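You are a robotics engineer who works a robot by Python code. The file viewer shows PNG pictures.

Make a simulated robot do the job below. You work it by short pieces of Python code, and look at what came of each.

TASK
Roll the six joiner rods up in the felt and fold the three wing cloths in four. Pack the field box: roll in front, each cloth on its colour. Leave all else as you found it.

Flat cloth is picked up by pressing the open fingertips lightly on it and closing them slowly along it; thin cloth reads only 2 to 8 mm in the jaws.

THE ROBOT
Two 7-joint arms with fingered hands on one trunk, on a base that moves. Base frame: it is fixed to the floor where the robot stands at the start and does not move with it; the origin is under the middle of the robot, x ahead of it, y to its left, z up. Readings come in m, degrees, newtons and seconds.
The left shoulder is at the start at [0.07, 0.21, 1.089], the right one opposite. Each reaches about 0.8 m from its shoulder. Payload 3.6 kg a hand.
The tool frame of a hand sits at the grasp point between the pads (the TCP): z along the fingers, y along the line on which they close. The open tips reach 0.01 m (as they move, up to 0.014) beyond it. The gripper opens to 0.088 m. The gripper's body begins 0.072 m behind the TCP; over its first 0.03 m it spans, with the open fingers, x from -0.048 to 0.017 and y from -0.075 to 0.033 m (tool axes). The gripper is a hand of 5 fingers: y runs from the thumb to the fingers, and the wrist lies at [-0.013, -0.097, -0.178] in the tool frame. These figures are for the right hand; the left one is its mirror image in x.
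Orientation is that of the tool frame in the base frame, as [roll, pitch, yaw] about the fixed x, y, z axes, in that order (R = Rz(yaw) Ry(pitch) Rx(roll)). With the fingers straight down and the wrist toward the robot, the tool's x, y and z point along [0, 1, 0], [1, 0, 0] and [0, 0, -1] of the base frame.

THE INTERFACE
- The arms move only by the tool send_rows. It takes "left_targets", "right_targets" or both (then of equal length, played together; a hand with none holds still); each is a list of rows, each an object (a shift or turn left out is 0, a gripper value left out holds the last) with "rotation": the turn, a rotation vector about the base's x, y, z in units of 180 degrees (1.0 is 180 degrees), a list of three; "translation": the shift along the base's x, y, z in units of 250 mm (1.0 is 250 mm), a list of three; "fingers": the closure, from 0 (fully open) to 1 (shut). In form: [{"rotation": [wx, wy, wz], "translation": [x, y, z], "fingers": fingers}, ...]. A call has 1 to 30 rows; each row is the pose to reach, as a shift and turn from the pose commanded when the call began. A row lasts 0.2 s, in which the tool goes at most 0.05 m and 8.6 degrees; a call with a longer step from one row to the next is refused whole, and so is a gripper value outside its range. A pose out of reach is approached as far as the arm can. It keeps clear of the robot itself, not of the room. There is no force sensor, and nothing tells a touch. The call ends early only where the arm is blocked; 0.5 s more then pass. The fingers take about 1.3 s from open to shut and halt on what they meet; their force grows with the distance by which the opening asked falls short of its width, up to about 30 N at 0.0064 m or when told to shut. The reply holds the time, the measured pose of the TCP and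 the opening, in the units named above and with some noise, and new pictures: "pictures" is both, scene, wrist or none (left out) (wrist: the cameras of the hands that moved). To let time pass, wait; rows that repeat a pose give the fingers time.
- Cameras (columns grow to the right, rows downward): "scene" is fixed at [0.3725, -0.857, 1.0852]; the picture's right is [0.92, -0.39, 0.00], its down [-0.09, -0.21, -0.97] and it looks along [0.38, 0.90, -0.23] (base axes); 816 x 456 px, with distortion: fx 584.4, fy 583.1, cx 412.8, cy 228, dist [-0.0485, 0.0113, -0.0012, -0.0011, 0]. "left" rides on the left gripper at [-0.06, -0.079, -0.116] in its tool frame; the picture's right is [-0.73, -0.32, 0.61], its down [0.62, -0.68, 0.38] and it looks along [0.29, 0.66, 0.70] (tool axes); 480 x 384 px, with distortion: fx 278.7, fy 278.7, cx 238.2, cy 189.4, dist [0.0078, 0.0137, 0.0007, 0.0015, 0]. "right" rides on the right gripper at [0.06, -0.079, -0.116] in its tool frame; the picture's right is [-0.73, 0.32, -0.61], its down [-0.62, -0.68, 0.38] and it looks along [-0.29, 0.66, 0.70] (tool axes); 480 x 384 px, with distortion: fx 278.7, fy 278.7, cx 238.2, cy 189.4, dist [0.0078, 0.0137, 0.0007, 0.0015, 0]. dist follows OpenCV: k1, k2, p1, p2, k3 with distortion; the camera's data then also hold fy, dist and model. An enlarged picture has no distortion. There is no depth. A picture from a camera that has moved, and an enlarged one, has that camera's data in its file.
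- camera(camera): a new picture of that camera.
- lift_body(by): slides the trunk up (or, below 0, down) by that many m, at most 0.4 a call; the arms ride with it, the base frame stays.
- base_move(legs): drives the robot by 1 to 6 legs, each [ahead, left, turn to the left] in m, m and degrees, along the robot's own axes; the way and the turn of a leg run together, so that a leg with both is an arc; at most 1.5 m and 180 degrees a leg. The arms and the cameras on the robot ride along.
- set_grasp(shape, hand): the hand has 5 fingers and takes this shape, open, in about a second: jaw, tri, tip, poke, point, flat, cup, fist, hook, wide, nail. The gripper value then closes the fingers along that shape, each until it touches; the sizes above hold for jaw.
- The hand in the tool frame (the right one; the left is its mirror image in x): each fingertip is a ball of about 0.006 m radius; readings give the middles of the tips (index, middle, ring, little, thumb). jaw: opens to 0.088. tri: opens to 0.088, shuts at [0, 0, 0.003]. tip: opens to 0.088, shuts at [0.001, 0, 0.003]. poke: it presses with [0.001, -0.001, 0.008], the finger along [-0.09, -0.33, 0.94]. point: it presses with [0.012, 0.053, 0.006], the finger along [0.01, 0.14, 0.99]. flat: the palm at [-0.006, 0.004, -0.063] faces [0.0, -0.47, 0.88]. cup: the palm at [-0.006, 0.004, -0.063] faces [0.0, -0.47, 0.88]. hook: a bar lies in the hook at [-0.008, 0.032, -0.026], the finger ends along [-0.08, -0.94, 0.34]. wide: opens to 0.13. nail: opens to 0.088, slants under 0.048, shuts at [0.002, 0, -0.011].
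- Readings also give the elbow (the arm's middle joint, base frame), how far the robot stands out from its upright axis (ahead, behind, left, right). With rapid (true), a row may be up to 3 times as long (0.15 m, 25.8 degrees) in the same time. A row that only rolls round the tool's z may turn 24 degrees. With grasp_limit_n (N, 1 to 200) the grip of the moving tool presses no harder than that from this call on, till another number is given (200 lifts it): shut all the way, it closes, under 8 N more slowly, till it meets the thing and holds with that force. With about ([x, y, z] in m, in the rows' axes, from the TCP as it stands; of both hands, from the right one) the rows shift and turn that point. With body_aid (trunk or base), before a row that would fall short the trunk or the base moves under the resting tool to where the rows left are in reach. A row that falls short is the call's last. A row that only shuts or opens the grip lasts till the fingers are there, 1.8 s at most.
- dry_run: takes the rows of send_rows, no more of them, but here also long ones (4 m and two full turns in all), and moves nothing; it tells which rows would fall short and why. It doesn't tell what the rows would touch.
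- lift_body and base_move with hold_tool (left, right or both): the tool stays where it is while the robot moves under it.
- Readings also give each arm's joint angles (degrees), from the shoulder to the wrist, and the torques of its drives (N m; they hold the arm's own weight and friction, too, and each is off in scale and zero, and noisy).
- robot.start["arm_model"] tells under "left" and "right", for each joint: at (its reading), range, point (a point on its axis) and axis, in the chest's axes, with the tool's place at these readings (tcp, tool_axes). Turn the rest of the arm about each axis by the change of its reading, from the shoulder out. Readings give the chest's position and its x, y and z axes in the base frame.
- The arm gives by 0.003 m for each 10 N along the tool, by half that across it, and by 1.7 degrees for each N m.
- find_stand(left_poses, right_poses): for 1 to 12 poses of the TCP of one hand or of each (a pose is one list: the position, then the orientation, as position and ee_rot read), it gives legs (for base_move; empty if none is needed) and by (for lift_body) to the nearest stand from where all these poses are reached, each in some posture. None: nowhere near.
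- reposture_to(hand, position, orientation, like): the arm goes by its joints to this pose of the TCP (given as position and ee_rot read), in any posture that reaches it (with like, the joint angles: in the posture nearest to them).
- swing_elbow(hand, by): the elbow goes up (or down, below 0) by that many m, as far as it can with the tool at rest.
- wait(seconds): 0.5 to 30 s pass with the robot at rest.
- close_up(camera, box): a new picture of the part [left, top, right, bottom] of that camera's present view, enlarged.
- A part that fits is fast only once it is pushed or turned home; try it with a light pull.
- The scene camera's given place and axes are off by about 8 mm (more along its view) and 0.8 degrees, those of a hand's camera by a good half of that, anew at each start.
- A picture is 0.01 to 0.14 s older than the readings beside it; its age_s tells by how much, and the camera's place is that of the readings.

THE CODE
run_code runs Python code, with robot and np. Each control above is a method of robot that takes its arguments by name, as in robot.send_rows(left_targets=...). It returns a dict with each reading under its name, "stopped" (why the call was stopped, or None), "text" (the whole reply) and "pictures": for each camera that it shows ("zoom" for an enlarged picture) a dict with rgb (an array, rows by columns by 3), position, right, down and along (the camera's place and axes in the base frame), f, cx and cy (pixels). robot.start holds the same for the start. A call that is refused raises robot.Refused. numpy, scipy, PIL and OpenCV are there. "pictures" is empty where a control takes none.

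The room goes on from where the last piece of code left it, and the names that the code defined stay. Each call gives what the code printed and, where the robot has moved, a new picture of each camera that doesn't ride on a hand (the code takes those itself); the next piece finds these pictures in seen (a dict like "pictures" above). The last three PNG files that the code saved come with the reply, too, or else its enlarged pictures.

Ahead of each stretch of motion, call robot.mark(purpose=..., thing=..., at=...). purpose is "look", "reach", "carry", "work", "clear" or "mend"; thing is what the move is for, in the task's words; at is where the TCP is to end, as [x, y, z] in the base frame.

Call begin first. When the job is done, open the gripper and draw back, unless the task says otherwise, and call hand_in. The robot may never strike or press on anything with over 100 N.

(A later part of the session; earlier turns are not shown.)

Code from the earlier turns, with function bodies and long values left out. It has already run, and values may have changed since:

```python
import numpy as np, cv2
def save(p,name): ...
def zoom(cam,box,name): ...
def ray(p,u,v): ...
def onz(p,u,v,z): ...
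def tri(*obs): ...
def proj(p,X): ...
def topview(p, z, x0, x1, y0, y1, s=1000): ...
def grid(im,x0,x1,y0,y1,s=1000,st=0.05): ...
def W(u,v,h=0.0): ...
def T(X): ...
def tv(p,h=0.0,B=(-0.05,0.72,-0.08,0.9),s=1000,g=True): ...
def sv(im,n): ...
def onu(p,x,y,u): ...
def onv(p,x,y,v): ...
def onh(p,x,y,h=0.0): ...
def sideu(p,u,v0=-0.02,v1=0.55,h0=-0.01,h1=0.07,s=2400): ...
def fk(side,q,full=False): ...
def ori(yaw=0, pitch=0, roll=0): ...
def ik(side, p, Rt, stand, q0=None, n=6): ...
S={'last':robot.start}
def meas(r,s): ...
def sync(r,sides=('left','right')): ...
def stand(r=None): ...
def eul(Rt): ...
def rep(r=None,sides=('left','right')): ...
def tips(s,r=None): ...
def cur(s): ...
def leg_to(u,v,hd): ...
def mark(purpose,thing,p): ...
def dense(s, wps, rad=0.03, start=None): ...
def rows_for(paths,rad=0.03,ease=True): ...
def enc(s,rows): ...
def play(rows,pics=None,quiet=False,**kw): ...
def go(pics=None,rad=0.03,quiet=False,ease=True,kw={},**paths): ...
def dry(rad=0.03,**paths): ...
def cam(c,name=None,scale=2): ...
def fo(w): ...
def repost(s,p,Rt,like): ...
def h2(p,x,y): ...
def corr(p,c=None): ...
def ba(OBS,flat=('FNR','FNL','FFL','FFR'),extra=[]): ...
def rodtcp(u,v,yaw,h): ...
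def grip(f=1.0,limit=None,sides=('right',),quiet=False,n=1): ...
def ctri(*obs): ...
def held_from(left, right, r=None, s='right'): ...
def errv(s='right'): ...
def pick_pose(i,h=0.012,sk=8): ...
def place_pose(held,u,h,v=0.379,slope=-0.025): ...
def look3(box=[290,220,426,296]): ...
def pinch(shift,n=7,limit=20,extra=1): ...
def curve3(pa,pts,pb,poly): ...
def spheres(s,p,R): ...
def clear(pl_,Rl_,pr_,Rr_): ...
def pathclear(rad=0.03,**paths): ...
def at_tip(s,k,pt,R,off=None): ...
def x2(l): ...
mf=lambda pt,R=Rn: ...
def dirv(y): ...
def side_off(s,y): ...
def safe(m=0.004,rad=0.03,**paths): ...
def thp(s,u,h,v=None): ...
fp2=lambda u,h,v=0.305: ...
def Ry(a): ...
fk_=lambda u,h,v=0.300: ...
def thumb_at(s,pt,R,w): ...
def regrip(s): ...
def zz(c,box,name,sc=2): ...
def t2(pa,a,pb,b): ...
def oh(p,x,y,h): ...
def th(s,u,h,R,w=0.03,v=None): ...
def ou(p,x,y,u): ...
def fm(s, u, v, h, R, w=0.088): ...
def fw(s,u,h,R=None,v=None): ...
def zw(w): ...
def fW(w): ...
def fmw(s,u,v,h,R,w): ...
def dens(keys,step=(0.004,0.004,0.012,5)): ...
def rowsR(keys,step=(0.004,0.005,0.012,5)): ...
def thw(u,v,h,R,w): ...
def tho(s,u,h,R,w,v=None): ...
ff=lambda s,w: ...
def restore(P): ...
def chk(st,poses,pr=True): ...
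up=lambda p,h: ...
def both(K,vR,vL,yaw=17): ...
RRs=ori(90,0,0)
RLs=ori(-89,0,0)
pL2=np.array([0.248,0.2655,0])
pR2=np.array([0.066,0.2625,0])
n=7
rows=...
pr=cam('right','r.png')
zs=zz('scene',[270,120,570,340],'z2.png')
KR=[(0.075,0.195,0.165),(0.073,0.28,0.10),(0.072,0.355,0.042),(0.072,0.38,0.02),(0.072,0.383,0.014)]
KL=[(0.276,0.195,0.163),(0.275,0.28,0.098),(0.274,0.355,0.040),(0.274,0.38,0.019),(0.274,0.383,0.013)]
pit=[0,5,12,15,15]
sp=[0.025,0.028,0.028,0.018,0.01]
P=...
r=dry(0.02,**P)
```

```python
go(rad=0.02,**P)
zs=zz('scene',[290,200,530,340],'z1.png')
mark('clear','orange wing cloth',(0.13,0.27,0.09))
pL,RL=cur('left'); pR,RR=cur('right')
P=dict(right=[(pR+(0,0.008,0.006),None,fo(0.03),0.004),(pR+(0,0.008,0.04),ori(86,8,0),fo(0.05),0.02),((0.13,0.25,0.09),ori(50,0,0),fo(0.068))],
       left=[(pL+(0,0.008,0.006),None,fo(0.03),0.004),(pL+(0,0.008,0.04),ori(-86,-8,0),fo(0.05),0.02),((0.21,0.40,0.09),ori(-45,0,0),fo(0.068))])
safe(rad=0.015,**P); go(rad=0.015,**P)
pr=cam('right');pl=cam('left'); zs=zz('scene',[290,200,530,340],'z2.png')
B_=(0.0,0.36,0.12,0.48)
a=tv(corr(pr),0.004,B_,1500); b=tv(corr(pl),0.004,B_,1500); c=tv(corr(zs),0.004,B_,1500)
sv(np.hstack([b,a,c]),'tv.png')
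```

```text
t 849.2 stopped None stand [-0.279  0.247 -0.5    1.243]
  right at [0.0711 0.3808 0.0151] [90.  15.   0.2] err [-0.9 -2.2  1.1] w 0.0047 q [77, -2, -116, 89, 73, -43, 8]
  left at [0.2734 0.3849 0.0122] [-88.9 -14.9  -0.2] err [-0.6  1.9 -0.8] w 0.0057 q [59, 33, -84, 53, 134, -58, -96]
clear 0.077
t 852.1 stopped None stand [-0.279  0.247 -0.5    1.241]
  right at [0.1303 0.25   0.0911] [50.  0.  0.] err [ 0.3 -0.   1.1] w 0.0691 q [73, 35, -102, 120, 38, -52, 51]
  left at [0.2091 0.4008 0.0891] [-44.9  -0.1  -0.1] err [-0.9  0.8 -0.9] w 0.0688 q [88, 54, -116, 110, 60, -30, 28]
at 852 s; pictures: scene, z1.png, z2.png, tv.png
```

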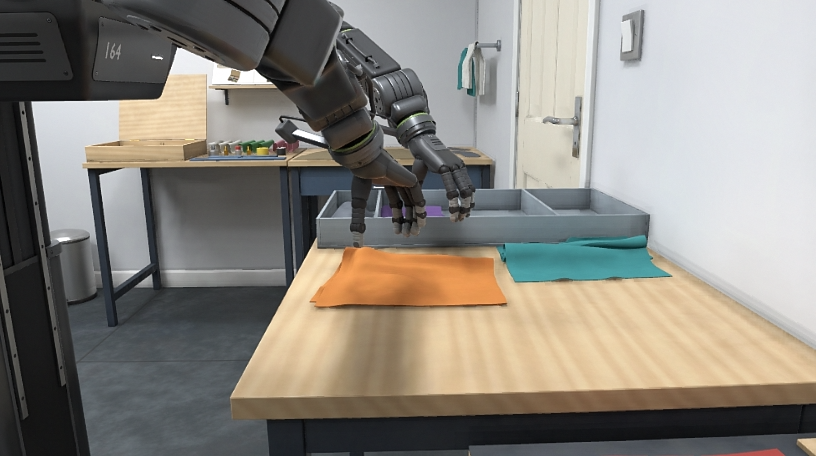

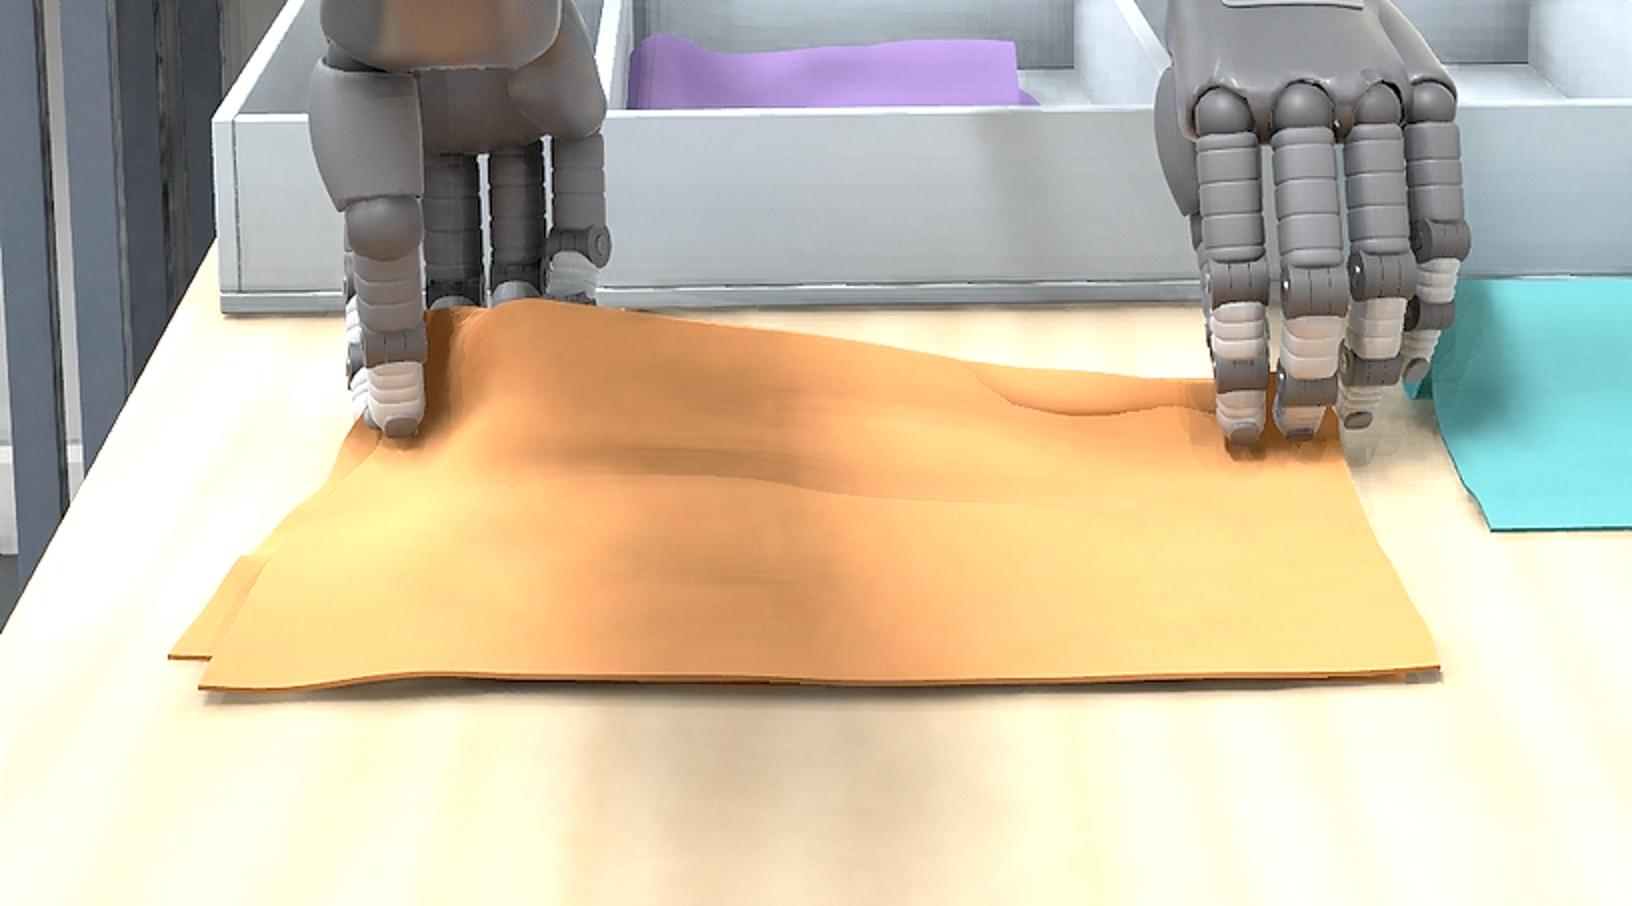

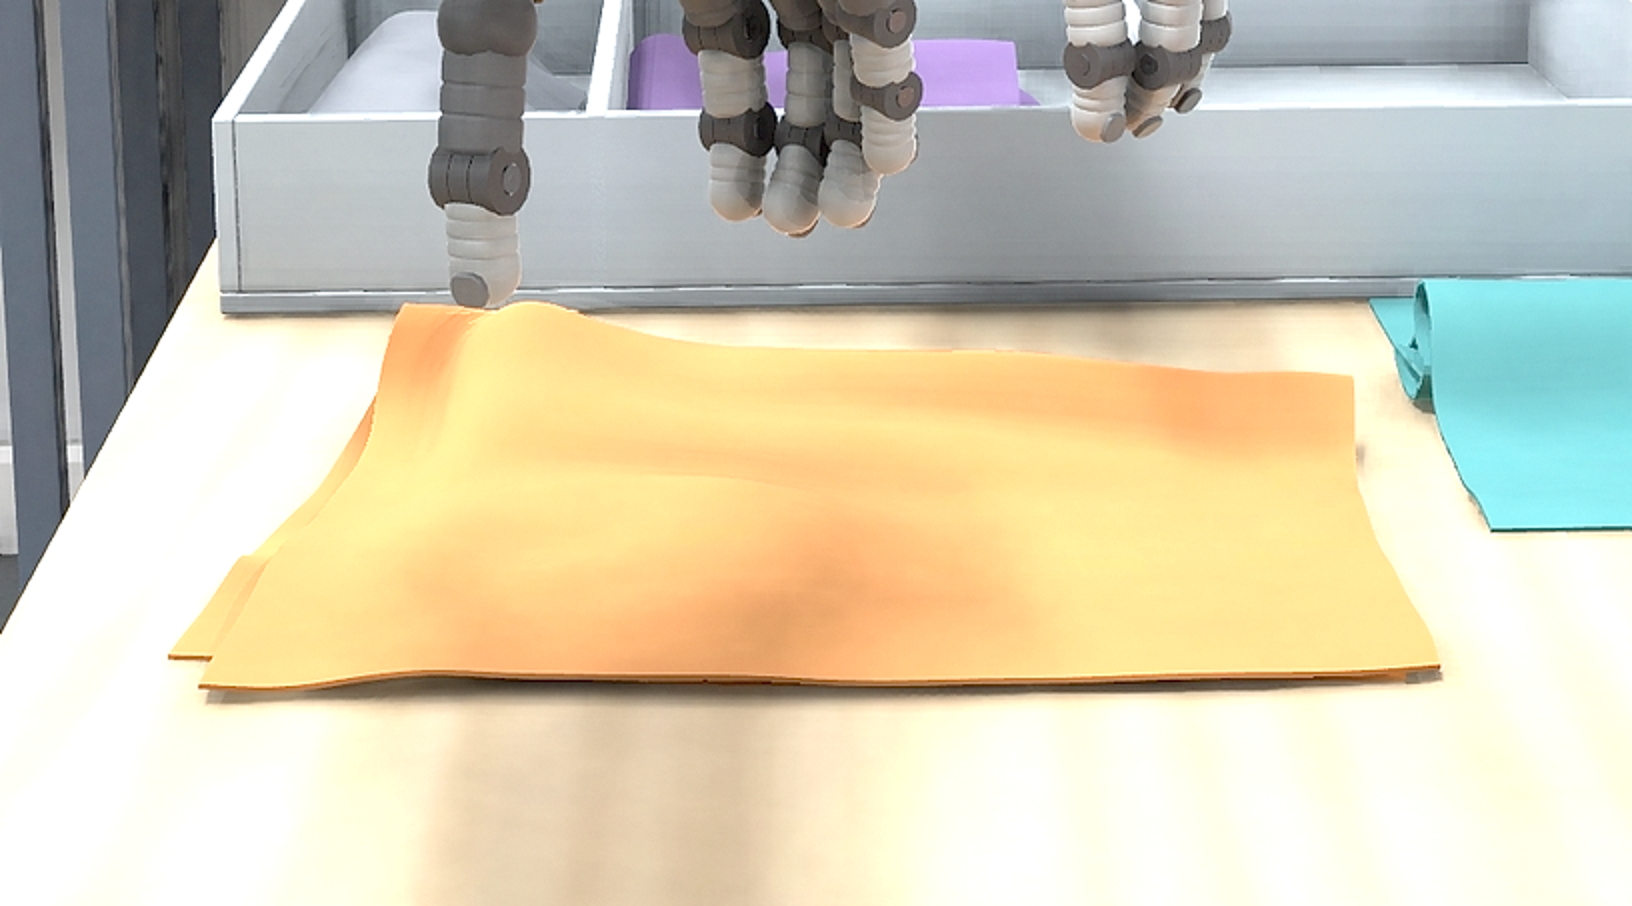

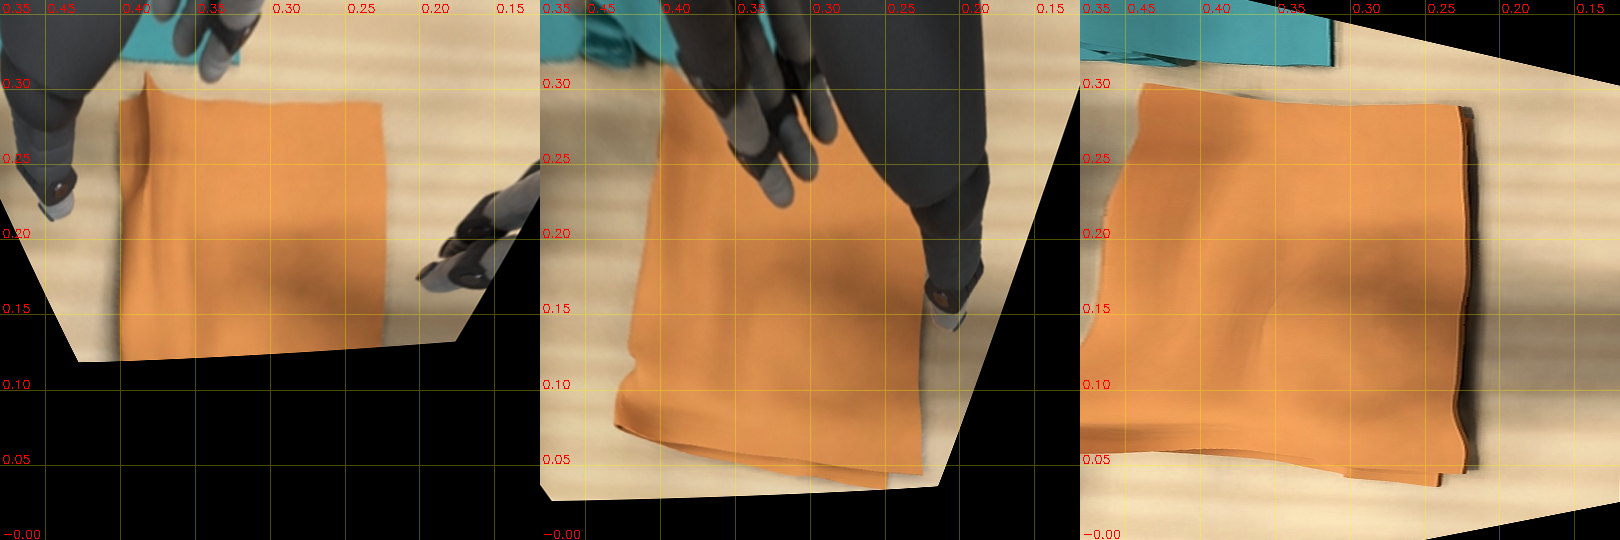

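```python
for n,q,h in [('top near',(199,686),0.004),('bot near',(168,656),0.001),('top far',(1440,667),0.004),('bot far',(1405,679),0.001),('fold near',(402,304),0.034),('fold far',(1354,377),0.02)]:
    print(n,oh(zs,*q,h))
print(t2(zs,(402,304),pr,tuple(proj(corr(pr),W(0.068,0.41,0.03))[0][0]*2)))
RR3=ori(17,0,3.5); RL3=ori(-17,0,-3.5)
pR3=np.array([0.166,0.261,0]); pL3=np.array([0.174,0.381,0])
print(clear(up(pL3,0.01),RL3,up(pR3,0.01),RR3))
q0={s:np.array(S['last'][s+'_joint angles']) for s in('left','right')}
poses=[]
for u,h,a in [(0.20,0.19,-15),(0.42,0.19,-30),(0.565,0.16,-48),(0.565,0.115,-48),(0.52,0.07,-30),(0.475,0.033,-13)]:
    poses+=[('right',(u,0.625,h),ori(17,a,3.5)),('left',(u,0.747,h),ori(-17,a,-3.5))]
for z in (1.24,1.15,1.08):
    print(z); chk((-0.265,0.68,0,z),poses)
```

```text
top near [0.0443 0.2238 0.004 ]
bot near [0.0342 0.2493 0.001 ]
top far [0.2891 0.2263 0.004 ]
bot far [0.2825 0.2278 0.001 ]
fold near [0.0688 0.4025 0.034 ]
fold far [0.2957 0.3792 0.02  ]
(array([0.0679, 0.408 , 0.0324]), np.float64(0.0009))
(np.float64(0.011), (np.int64(0), np.int64(0)))
1.24
   right [0.2   0.625 0.19 ] [85, 44, -103, 132, 23, -67, 89] 0.0 0.0 margin 12.0
   left [0.2   0.747 0.19 ] [83, 47, -102, 132, 23, -66, 87] 0.0 0.0 margin 12.0
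   right [0.42  0.625 0.19 ] [62, 29, -71, 84, 17, -39, 57] 0.0 0.0 margin 42.0
   left [0.42  0.747 0.19 ] [67, 32, -79, 85, 17, -36, 64] 0.0 0.0 margin 45.0
   right [0.565 0.625 0.16 ] [69, 1, -86, 19, -90, -13, 172] 0.0222 3.2 margin 0.0
   left [0.565 0.747 0.16 ] [69, 3, -86, 21, -90, -13, 172] 0.0213 3.4 margin 0.0
   right [0.565 0.625 0.115] [66, 0, -87, 17, -90, -15, 172] 0.0369 4.5 margin 0.0
   left [0.565 0.747 0.115] [66, 2, -88, 18, -90, -15, 172] 0.0357 4.7 margin 0.0
   right [0.52  0.625 0.07 ] [66, -2, -88, 11, -1, 4, 85] 0.0146 1.1 margin 9.0
   left [0.52  0.747 0.07 ] [64, -2, -70, 11, -39, 5, 105] 0.0133 1.1 margin 9.0
   right [0.475 0.625 0.033] [66, -3, -86, 11, 92, -18, -10] 0.0049 0.7 margin 9.0
   left [0.475 0.747 0.033] [68, -3, -110, 11, 121, -16, -15] 0.0037 0.5 margin 9.0
1.15
   right [0.2   0.625 0.19 ] [109, 44, -109, 134, 42, -64, 91] 0.0 0.0 margin 10.0
   left [0.2   0.747 0.19 ] [108, 46, -108, 135, 42, -64, 89] 0.0 0.0 margin 9.0
   right [0.42  0.625 0.19 ] [74, 32, -73, 89, 30, -45, 55] 0.0 0.0 margin 36.0
   left [0.42  0.747 0.19 ] [79, 34, -80, 89, 31, -42, 59] 0.0 0.0 margin 39.0
   right [0.565 0.625 0.16 ] [73, 1, -61, 19, -8, 5, 67] 0.0 0.0 margin 17.0
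   left [0.565 0.747 0.16 ] [71, 2, -51, 21, -46, 5, 96] 0.0 0.0 margin 19.0
   right [0.565 0.625 0.115] [73, 3, -85, 22, -90, -9, 172] 0.0106 1.9 margin 0.0
   left [0.565 0.747 0.115] [73, 5, -85, 24, -90, -9, 172] 0.0101 2.0 margin 0.0
   right [0.52  0.625 0.07 ] [69, 9, -72, 36, 46, -16, 25] 0.0 0.0 margin 32.0
   left [0.52  0.747 0.07 ] [72, 11, -83, 37, 49, -13, 34] 0.0 0.0 margin 34.0
   right [0.475 0.625 0.033] [70, 11, -77, 43, 56, -33, 23] 0.0 0.0 margin 34.0
   left [0.475 0.747 0.033] [74, 13, -86, 44, 62, -30, 26] 0.0 0.0 margin 36.0
1.08
   right [0.2   0.625 0.19 ] [118, 44, -103, 132, 58, -64, 84] 0.0 0.0 margin 12.0
   left [0.2   0.747 0.19 ] [121, 46, -106, 133, 58, -62, 84] 0.0 0.0 margin 11.0
   right [0.42  0.625 0.19 ] [87, 32, -79, 89, 40, -47, 55] 0.0 0.0 margin 34.0
   left [0.42  0.747 0.19 ] [88, 34, -81, 89, 41, -46, 55] 0.0 0.0 margin 35.0
   right [0.565 0.625 0.16 ] [78, 8, -67, 34, 40, -7, 29] 0.0 0.0 margin 31.0
   left [0.565 0.747 0.16 ] [79, 10, -69, 35, 42, -7, 28] 0.0 0.0 margin 33.0
   right [0.565 0.625 0.115] [76, 5, -69, 27, 38, -1, 31] 0.0 0.0 margin 25.0
   left [0.565 0.747 0.115] [76, 7, -71, 29, 41, -1, 29] 0.0 0.0 margin 27.0
   right [0.52  0.625 0.07 ] [75, 14, -73, 47, 45, -25, 30] 0.0 0.0 margin 37.0
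   left [0.52  0.747 0.07 ] [76, 15, -77, 48, 48, -23, 32] 0.0 0.0 margin 38.0
   right [0.475 0.625 0.033] [76, 15, -77, 51, 57, -41, 27] 0.0 0.0 margin 38.0
   left [0.475 0.747 0.033] [77, 16, -78, 52, 59, -41, 26] 0.0 0.0 margin 39.0
at 852 s; pictures: none, as the robot has not moved
```

```python
w=0.068
mark('reach','orange wing cloth',up(pR3,0.01))
P=dict(right=[(up(pR3,0.045)+(0,-0.003,0),RR3,fo(w)),(up(pR3,0.018),None,None,0.015),(up(pR3,0.0093),None,None,0.005)],
       left=[(up(pL3,0.048)+(0,0.003,0),RL3,fo(w)),(up(pL3,0.018),None,None,0.015),(up(pL3,0.0088),None,None,0.005)])
safe(rad=0.01,**P); r=dry(0.01,**P); assert 'every row' in r['text']
go(rad=0.01,**P); print(tips('right'),tips('left'))
zr=zz('right',[130,120,370,384],'z1.png'); zl=zz('left',[110,120,350,384],'z3.png'); zs=zz('scene',[290,200,530,340],'z2.png')
```

```text
clear 0.011
10 rows: every row is in reach
left fingertips at the last pose, as now bent (base frame): [[0.734, -0.098, 0.825], [0.744, -0.087, 0.824], [0.752, -0.077, 0.827], [0.759, -0.066, 0.838], [0.675, -0.044, 0.825]]
right fingertips at the last pose, as now bent (base frame): [[0.695, -0.177, 0.828], [0.693, -0.191, 0.826], [0.693, -0.205, 0.829], [0.691, -0.219, 0.841], [0.614, -0.176, 0.828]]
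t 854.4 stopped None stand [-0.279  0.247 -0.5    1.244]
  right at [0.1655 0.2603 0.011 ] [17.   0.1  3.7] err [-0.5 -0.7  1.7] w 0.069 q [57, 25, -96, 105, 19, -65, 80]
  left at [0.1744 0.3809 0.01  ] [-16.8  -0.4  -3.8] err [ 0.4 -0.1  1.2] w 0.0687 q [61, 50, -102, 113, 19, -48, 78]
[[0.2025 0.277  0.0086]
 [0.2067 0.2628 0.0074]
 [0.2105 0.2501 0.0092]
 [0.2131 0.2367 0.0204]
 [0.1261 0.2483 0.0079]] [[0.2101 0.3641 0.0067]
 [0.2157 0.3795 0.0066]
 [0.2194 0.3912 0.0093]
 [0.2223 0.4034 0.0204]
 [0.1348 0.3925 0.0071]]
at 854 s; pictures: scene, z1.png, z3.png, z2.png
```

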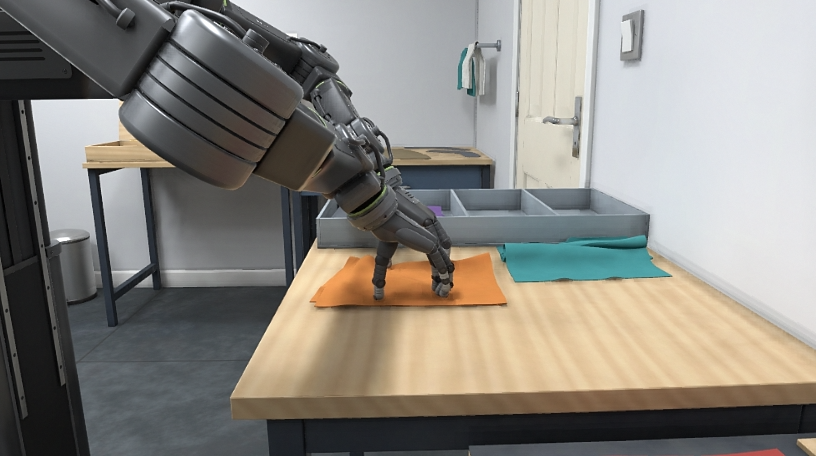

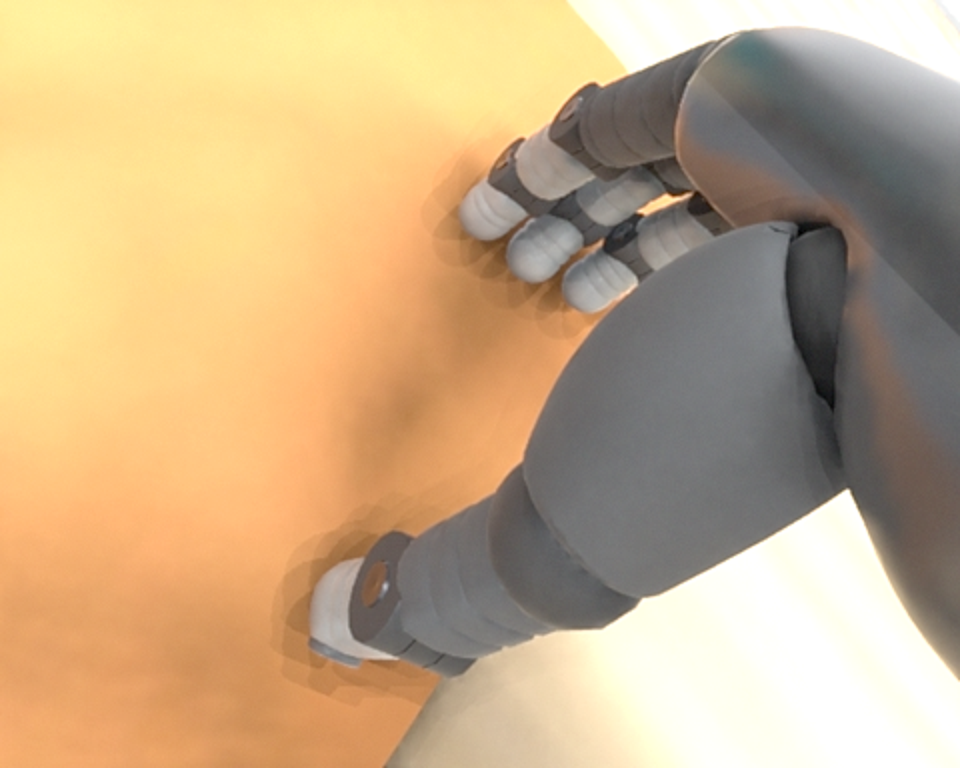

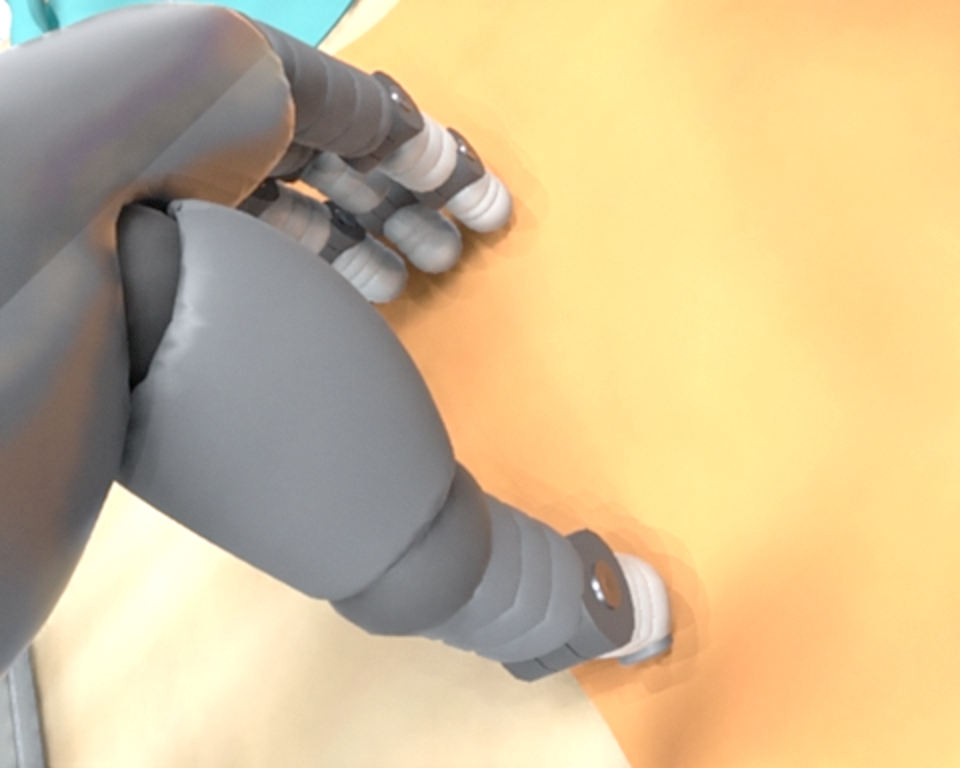

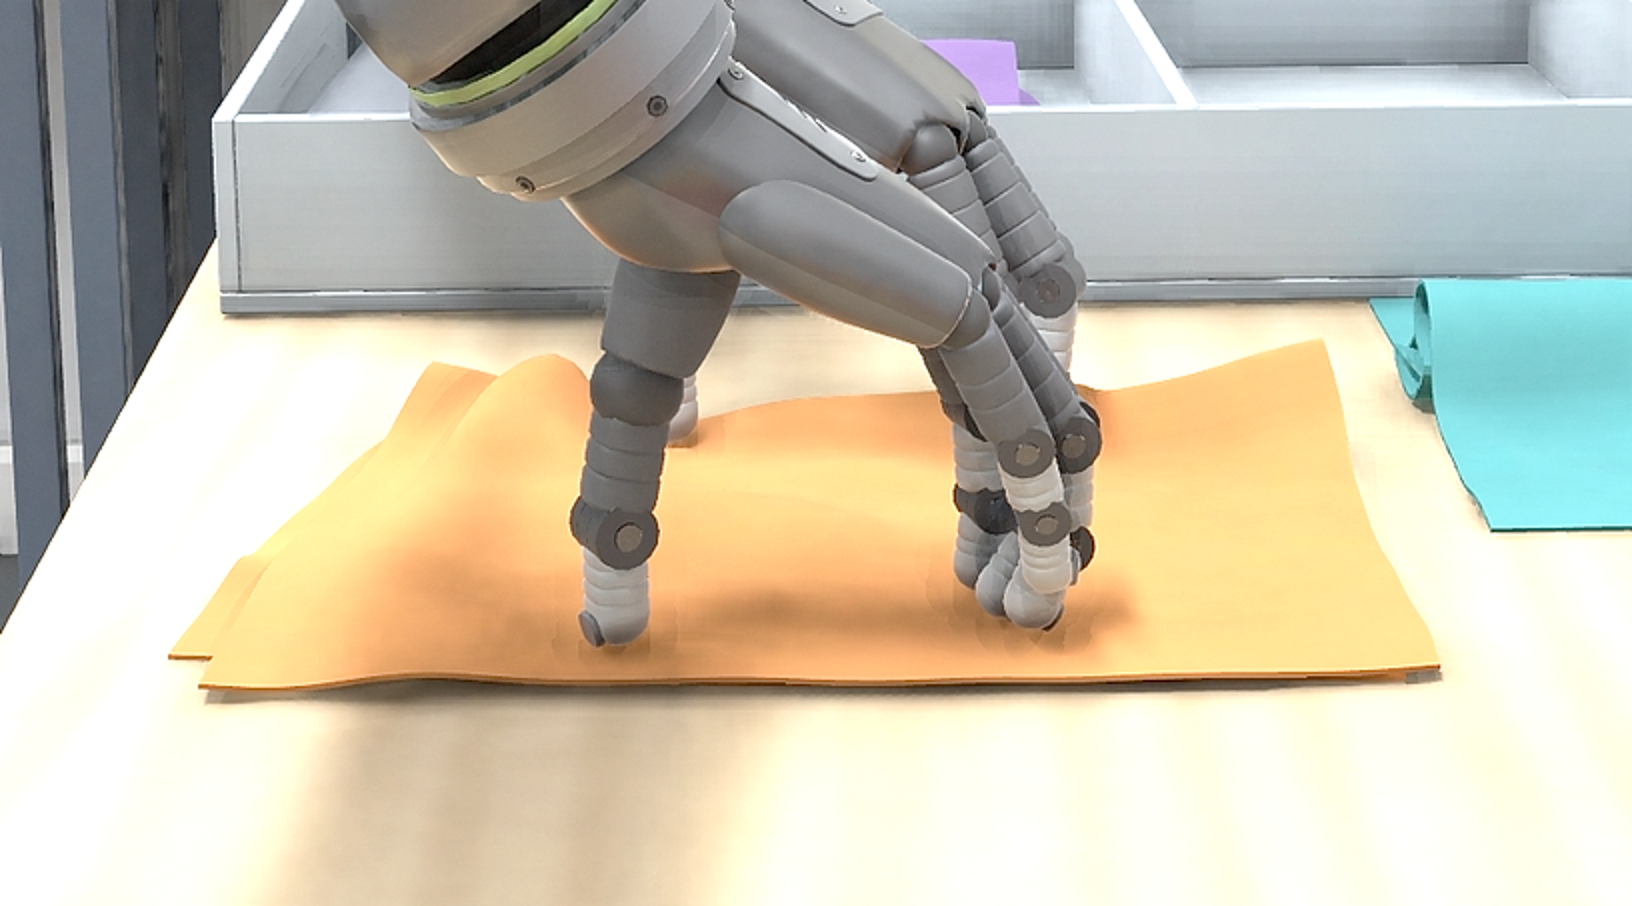

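```python
pinch({'left':(0,0,0.0005),'right':(0,0,0.0005)},n=11,limit=16)
print(S['last']['left_fingertips'],S['last']['right_fingertips'])
zr=zz('right',[130,120,370,384],'z1.png'); zl=zz('left',[110,120,350,384],'z3.png'); zs=zz('scene',[290,200,530,340],'z2.png')
```

```text
t 858.5 stopped None stand [-0.279  0.247 -0.5    1.244]
  left at [0.1732 0.3799 0.0095] [-16.8  -0.1  -3.8] err [-0.8 -1.1  0.2] w 0.0103 q [61, 50, -102, 113, 19, -48, 77]
  right at [0.1653 0.2604 0.0111] [17.2 -0.   3.5] err [-0.7 -0.6  1.3] w 0.0106 q [57, 25, -96, 105, 19, -65, 80]
[[-0.0033, 0.0107, 0.0034], [0.0083, 0.0092, 0.002], [0.0229, 0.0072, -0.0003], [0.0363, 0.0085, -0.0097], [-0.0009, -0.0013, -0.0009]] [[0.0049, 0.0101, 0.0028], [-0.0105, 0.012, 0.0028], [-0.023, 0.0088, 0.0017], [-0.0357, 0.0077, -0.0107], [0.002, -0.0029, -0.0001]]
at 859 s; pictures: scene, z1.png, z3.png, z2.png
```

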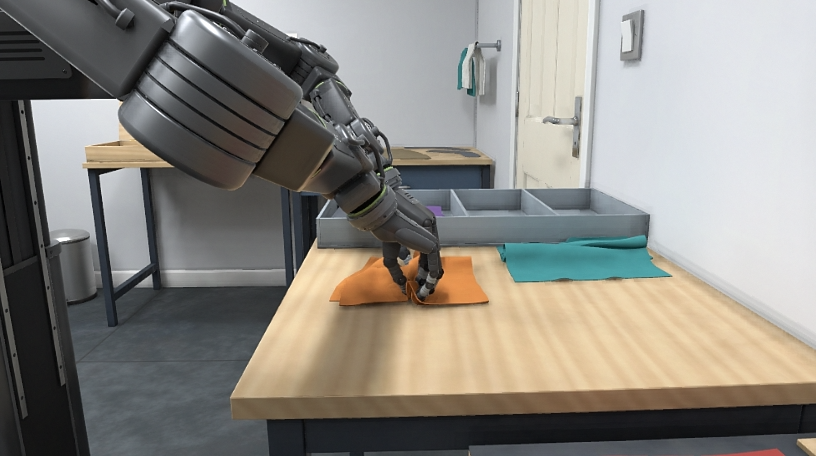

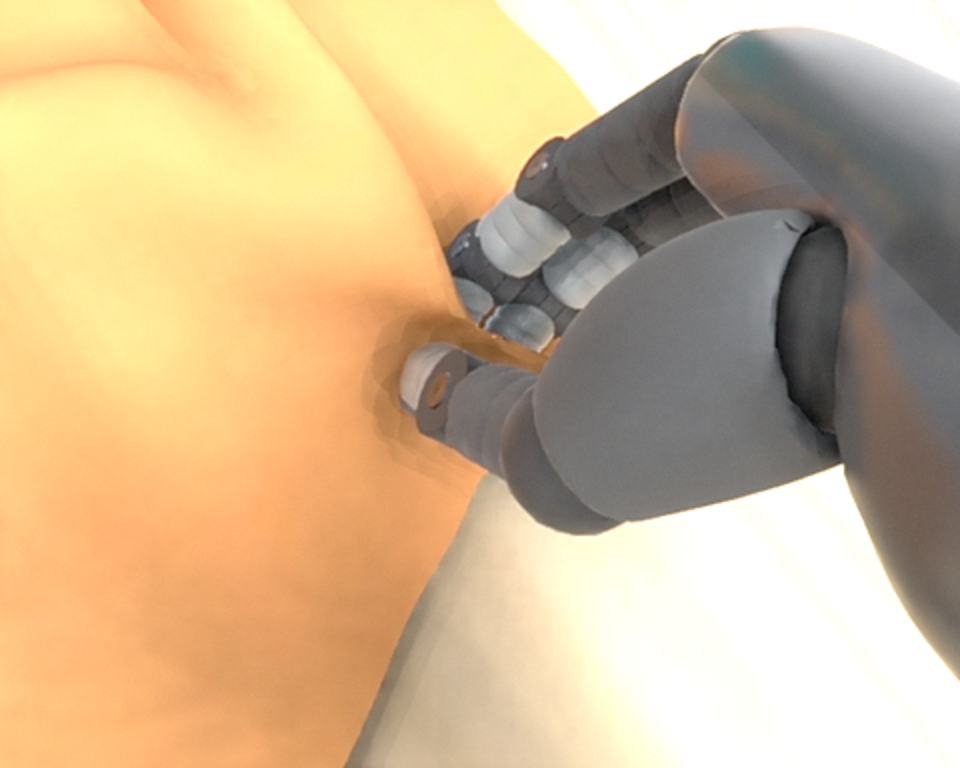

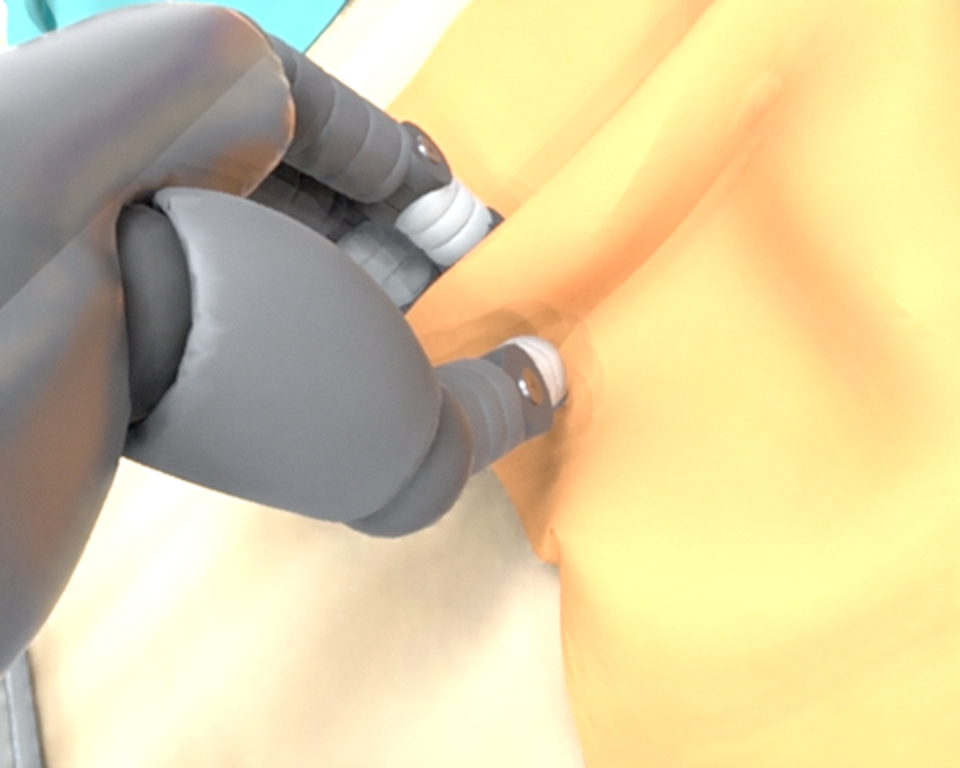

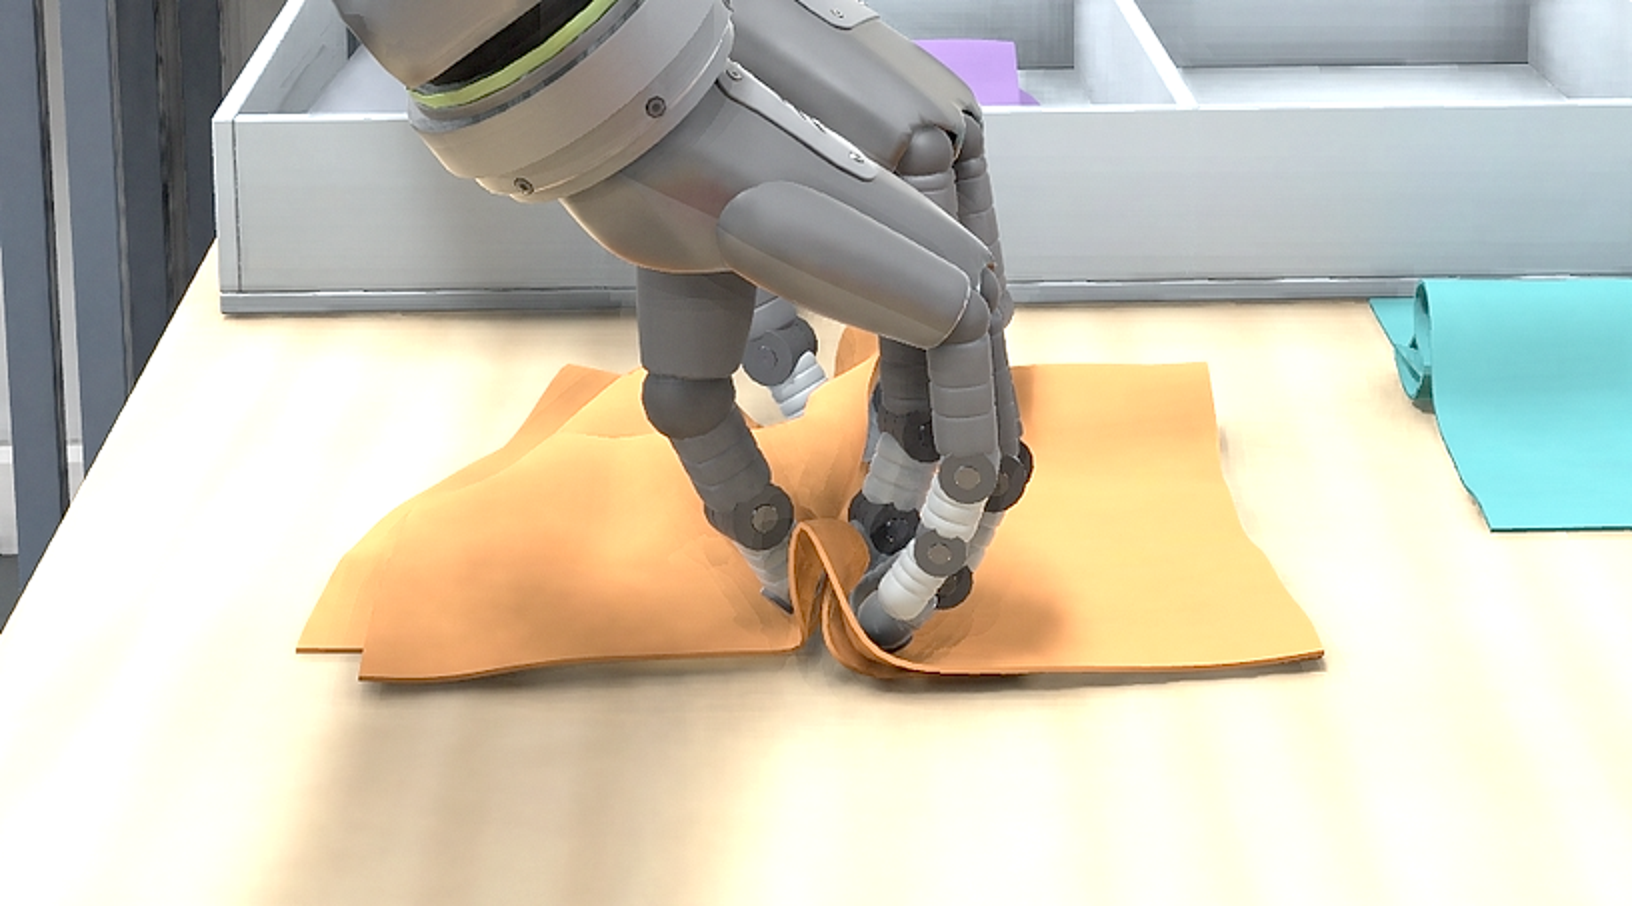

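```python
mark('carry','orange wing cloth',(0.475,0.625,0.033))
P=dict(right=[((0.167,0.259,0.035),None,None,0.012),((0.20,0.225,0.13),ori(17,-10,3.5),None,0.03),((0.25,0.192,0.19),ori(17,-20,3.5),None,0.03)],
       left=[((0.173,0.381,0.035),None,None,0.012),((0.202,0.349,0.13),ori(-17,-10,-3.5),None,0.03),((0.25,0.316,0.19),ori(-17,-20,-3.5),None,0.03)])
safe(**P); r=dry(**P); assert 'every row' in r['text']; go(**P)
print(S['last']['left_fingertips'],S['last']['right_fingertips'])
zs=zz('scene',[380,120,580,290],'z1.png')
pr=cam('right','r.png');pl=cam('left','l.png')
```

```text
clear 0.012
10 rows: every row is in reach
left fingertips at the last pose, as now bent (base frame): [[0.759, -0.168, 1.011], [0.766, -0.157, 1.01], [0.773, -0.145, 1.011], [0.78, -0.133, 1.02], [0.751, -0.157, 1.01]]
right fingertips at the last pose, as now bent (base frame): [[0.718, -0.27, 1.012], [0.719, -0.285, 1.012], [0.714, -0.298, 1.012], [0.709, -0.311, 1.021], [0.704, -0.272, 1.011]]
t 861.1 stopped None stand [-0.279  0.247 -0.5    1.244]
  right at [0.2479 0.1916 0.1912] [ 17.3 -20.1   3.5] err [-2.1 -0.4  1.2] w 0.0077 q [70, 43, -87, 121, 19, -61, 76]
  left at [0.2495 0.3159 0.1881] [-17.  -20.1  -3.7] err [-0.5 -0.1 -1.9] w 0.0047 q [75, 46, -93, 122, 19, -59, 80]
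[[-0.006, 0.0109, 0.0037], [0.0087, 0.0081, 0.003], [0.0233, 0.0042, -0.0004], [0.036, 0.0035, -0.0098], [-0.0023, -0.0032, 0.0001]] [[0.0043, 0.0102, 0.003], [-0.0097, 0.0091, 0.0021], [-0.0229, 0.0063, -0.0002], [-0.0358, 0.0068, -0.0105], [0.0023, -0.0016, 0.0002]]
at 862 s; pictures: scene, z1.png, r.png, l.png
```

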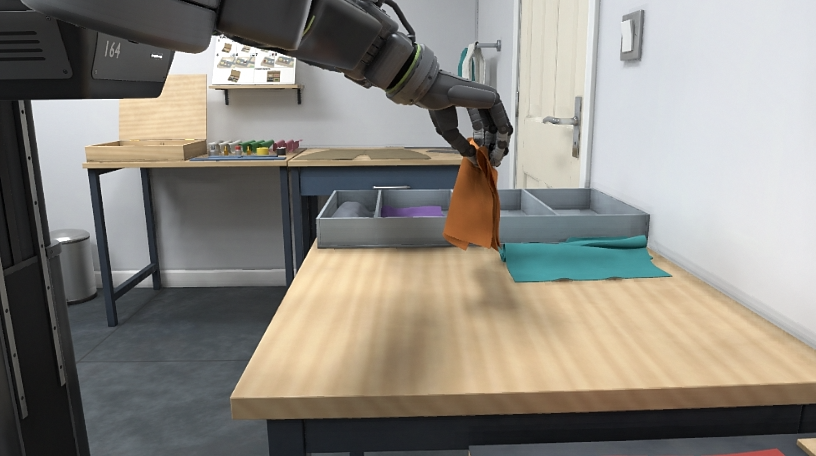

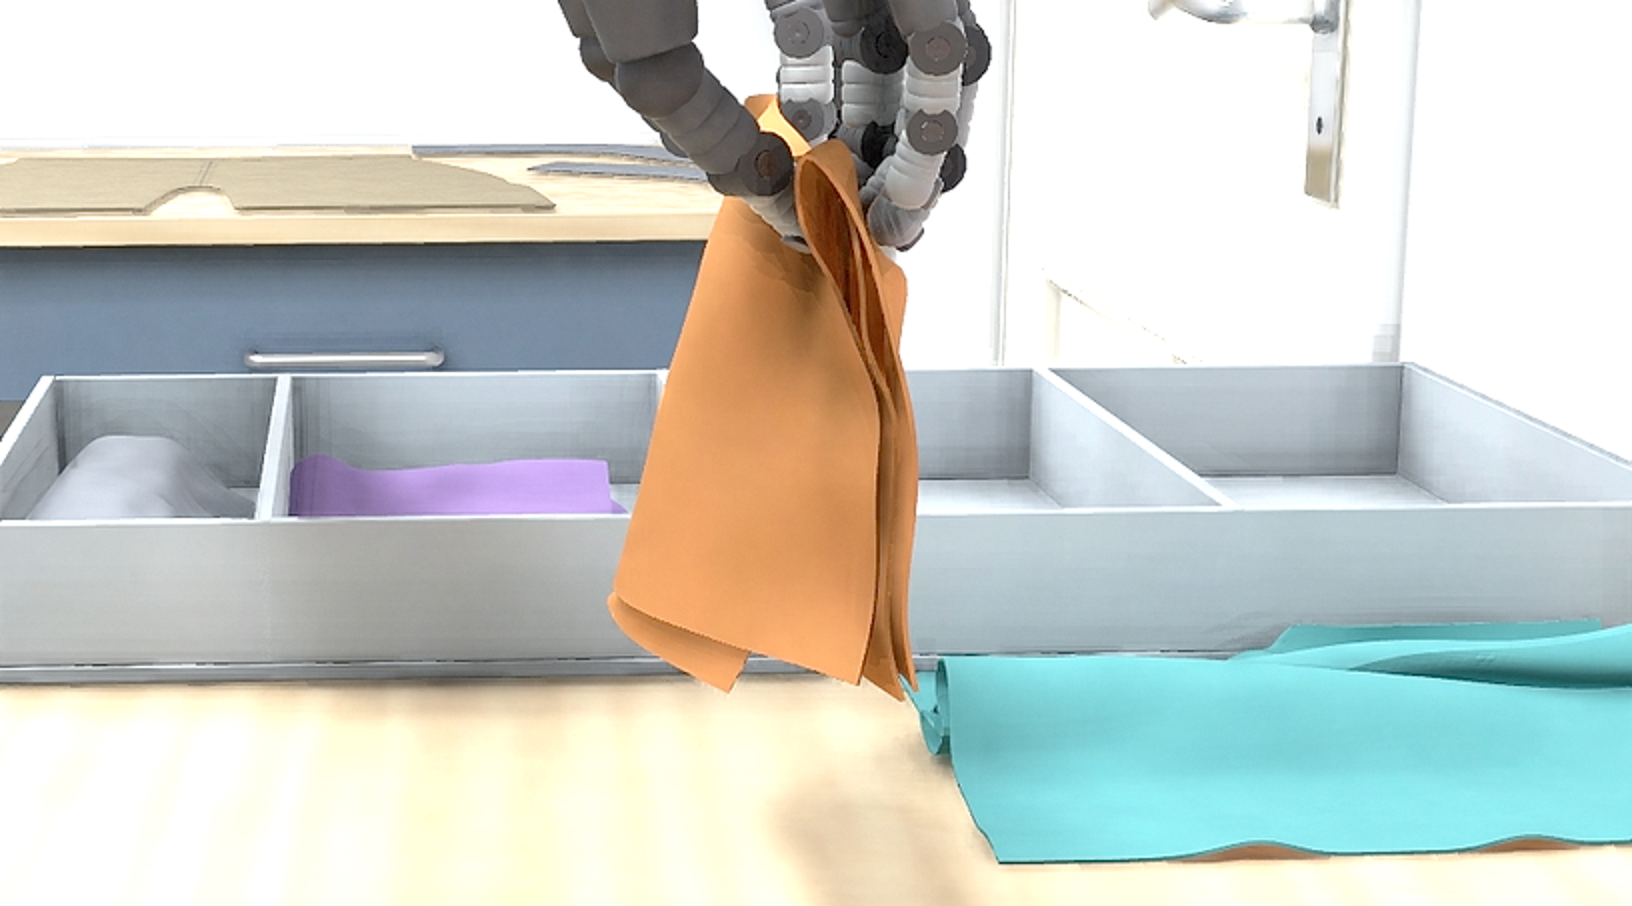

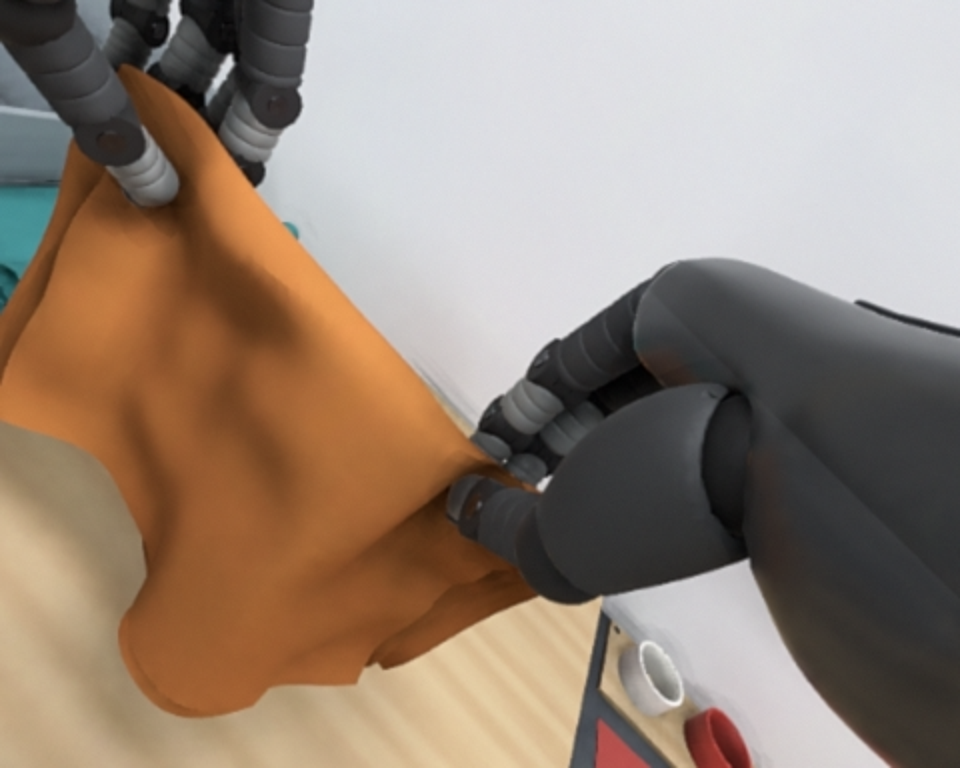

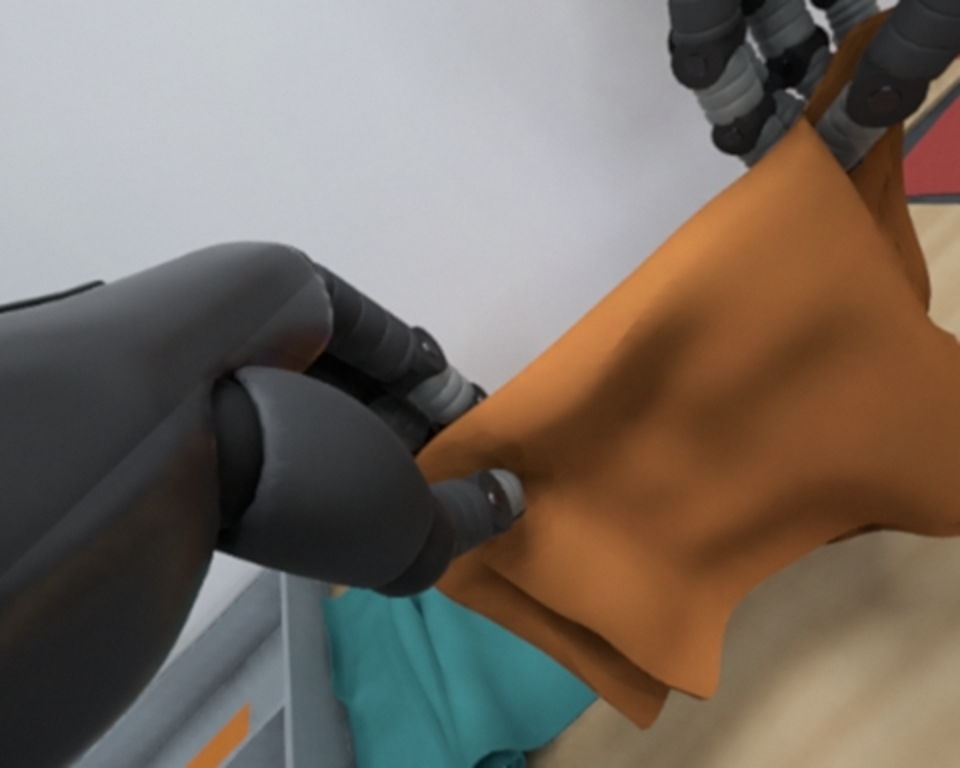

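```python
r=robot.base_move(legs=[leg_to(-0.268,0.68,0)]); sync(r); rep(r)
print(clear((0.4,0.749,0.19),ori(-15,-32,0),(0.4,0.622,0.19),ori(15,-32,-5)),clear((0.4,0.749,0.19),ori(-17,-13,-3.5),(0.4,0.622,0.19),ori(17,-13,0)))
P=dict(right=[((0.42,0.622,0.185),ori(15,-32,-5),None,0.03)],left=[((0.42,0.749,0.185),ori(-15,-32,0),None,0.03)])
safe(**P); r=dry(**P); assert 'every row' in r['text']; go(**P)
zs=zz('scene',[470,105,630,225],'z1.png')
pr=cam('right','r.png');pl=cam('left','l.png')
```

```text
t 864.5 stopped None stand [-0.273  0.679 -0.1    1.244]
  left at [0.2603 0.7517 0.1884] [-16.6 -20.1  -3.7] err [0. 0. 0.] w 0.0047 q [75, 46, -93, 122, 19, -59, 80]
  right at [0.2601 0.627  0.191 ] [ 17.5 -20.1   3.7] err [0. 0. 0.] w 0.0077 q [70, 43, -87, 121, 19, -61, 76]
(np.float64(0.012), (np.int64(0), np.int64(0))) (np.float64(0.026), (np.int64(0), np.int64(0)))
clear 0.012
7 rows: every row is in reach
left fingertips at the last pose, as now bent (base frame): [[1.077, 0.17, 1.008], [1.083, 0.184, 1.007], [1.088, 0.198, 1.008], [1.091, 0.212, 1.016], [1.068, 0.182, 1.004]]
right fingertips at the last pose, as now bent (base frame): [[1.035, 0.067, 1.008], [1.032, 0.054, 1.009], [1.026, 0.041, 1.011], [1.019, 0.03, 1.02], [1.023, 0.066, 1.004]]
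t 867.1 stopped None stand [-0.273  0.679 -0.1    1.243]
  right at [0.4191 0.6245 0.1841] [ 15.5 -32.   -5.2] err [-0.9  2.5 -0.9] w 0.0074 q [70, 28, -86, 86, 5, -48, 75]
  left at [0.4171 0.7503 0.1837] [-15.1 -32.1  -0. ] err [-2.9  1.3 -1.3] w 0.0046 q [73, 32, -90, 86, 7, -41, 80]
at 867 s; pictures: scene, z1.png, r.png, l.png
```

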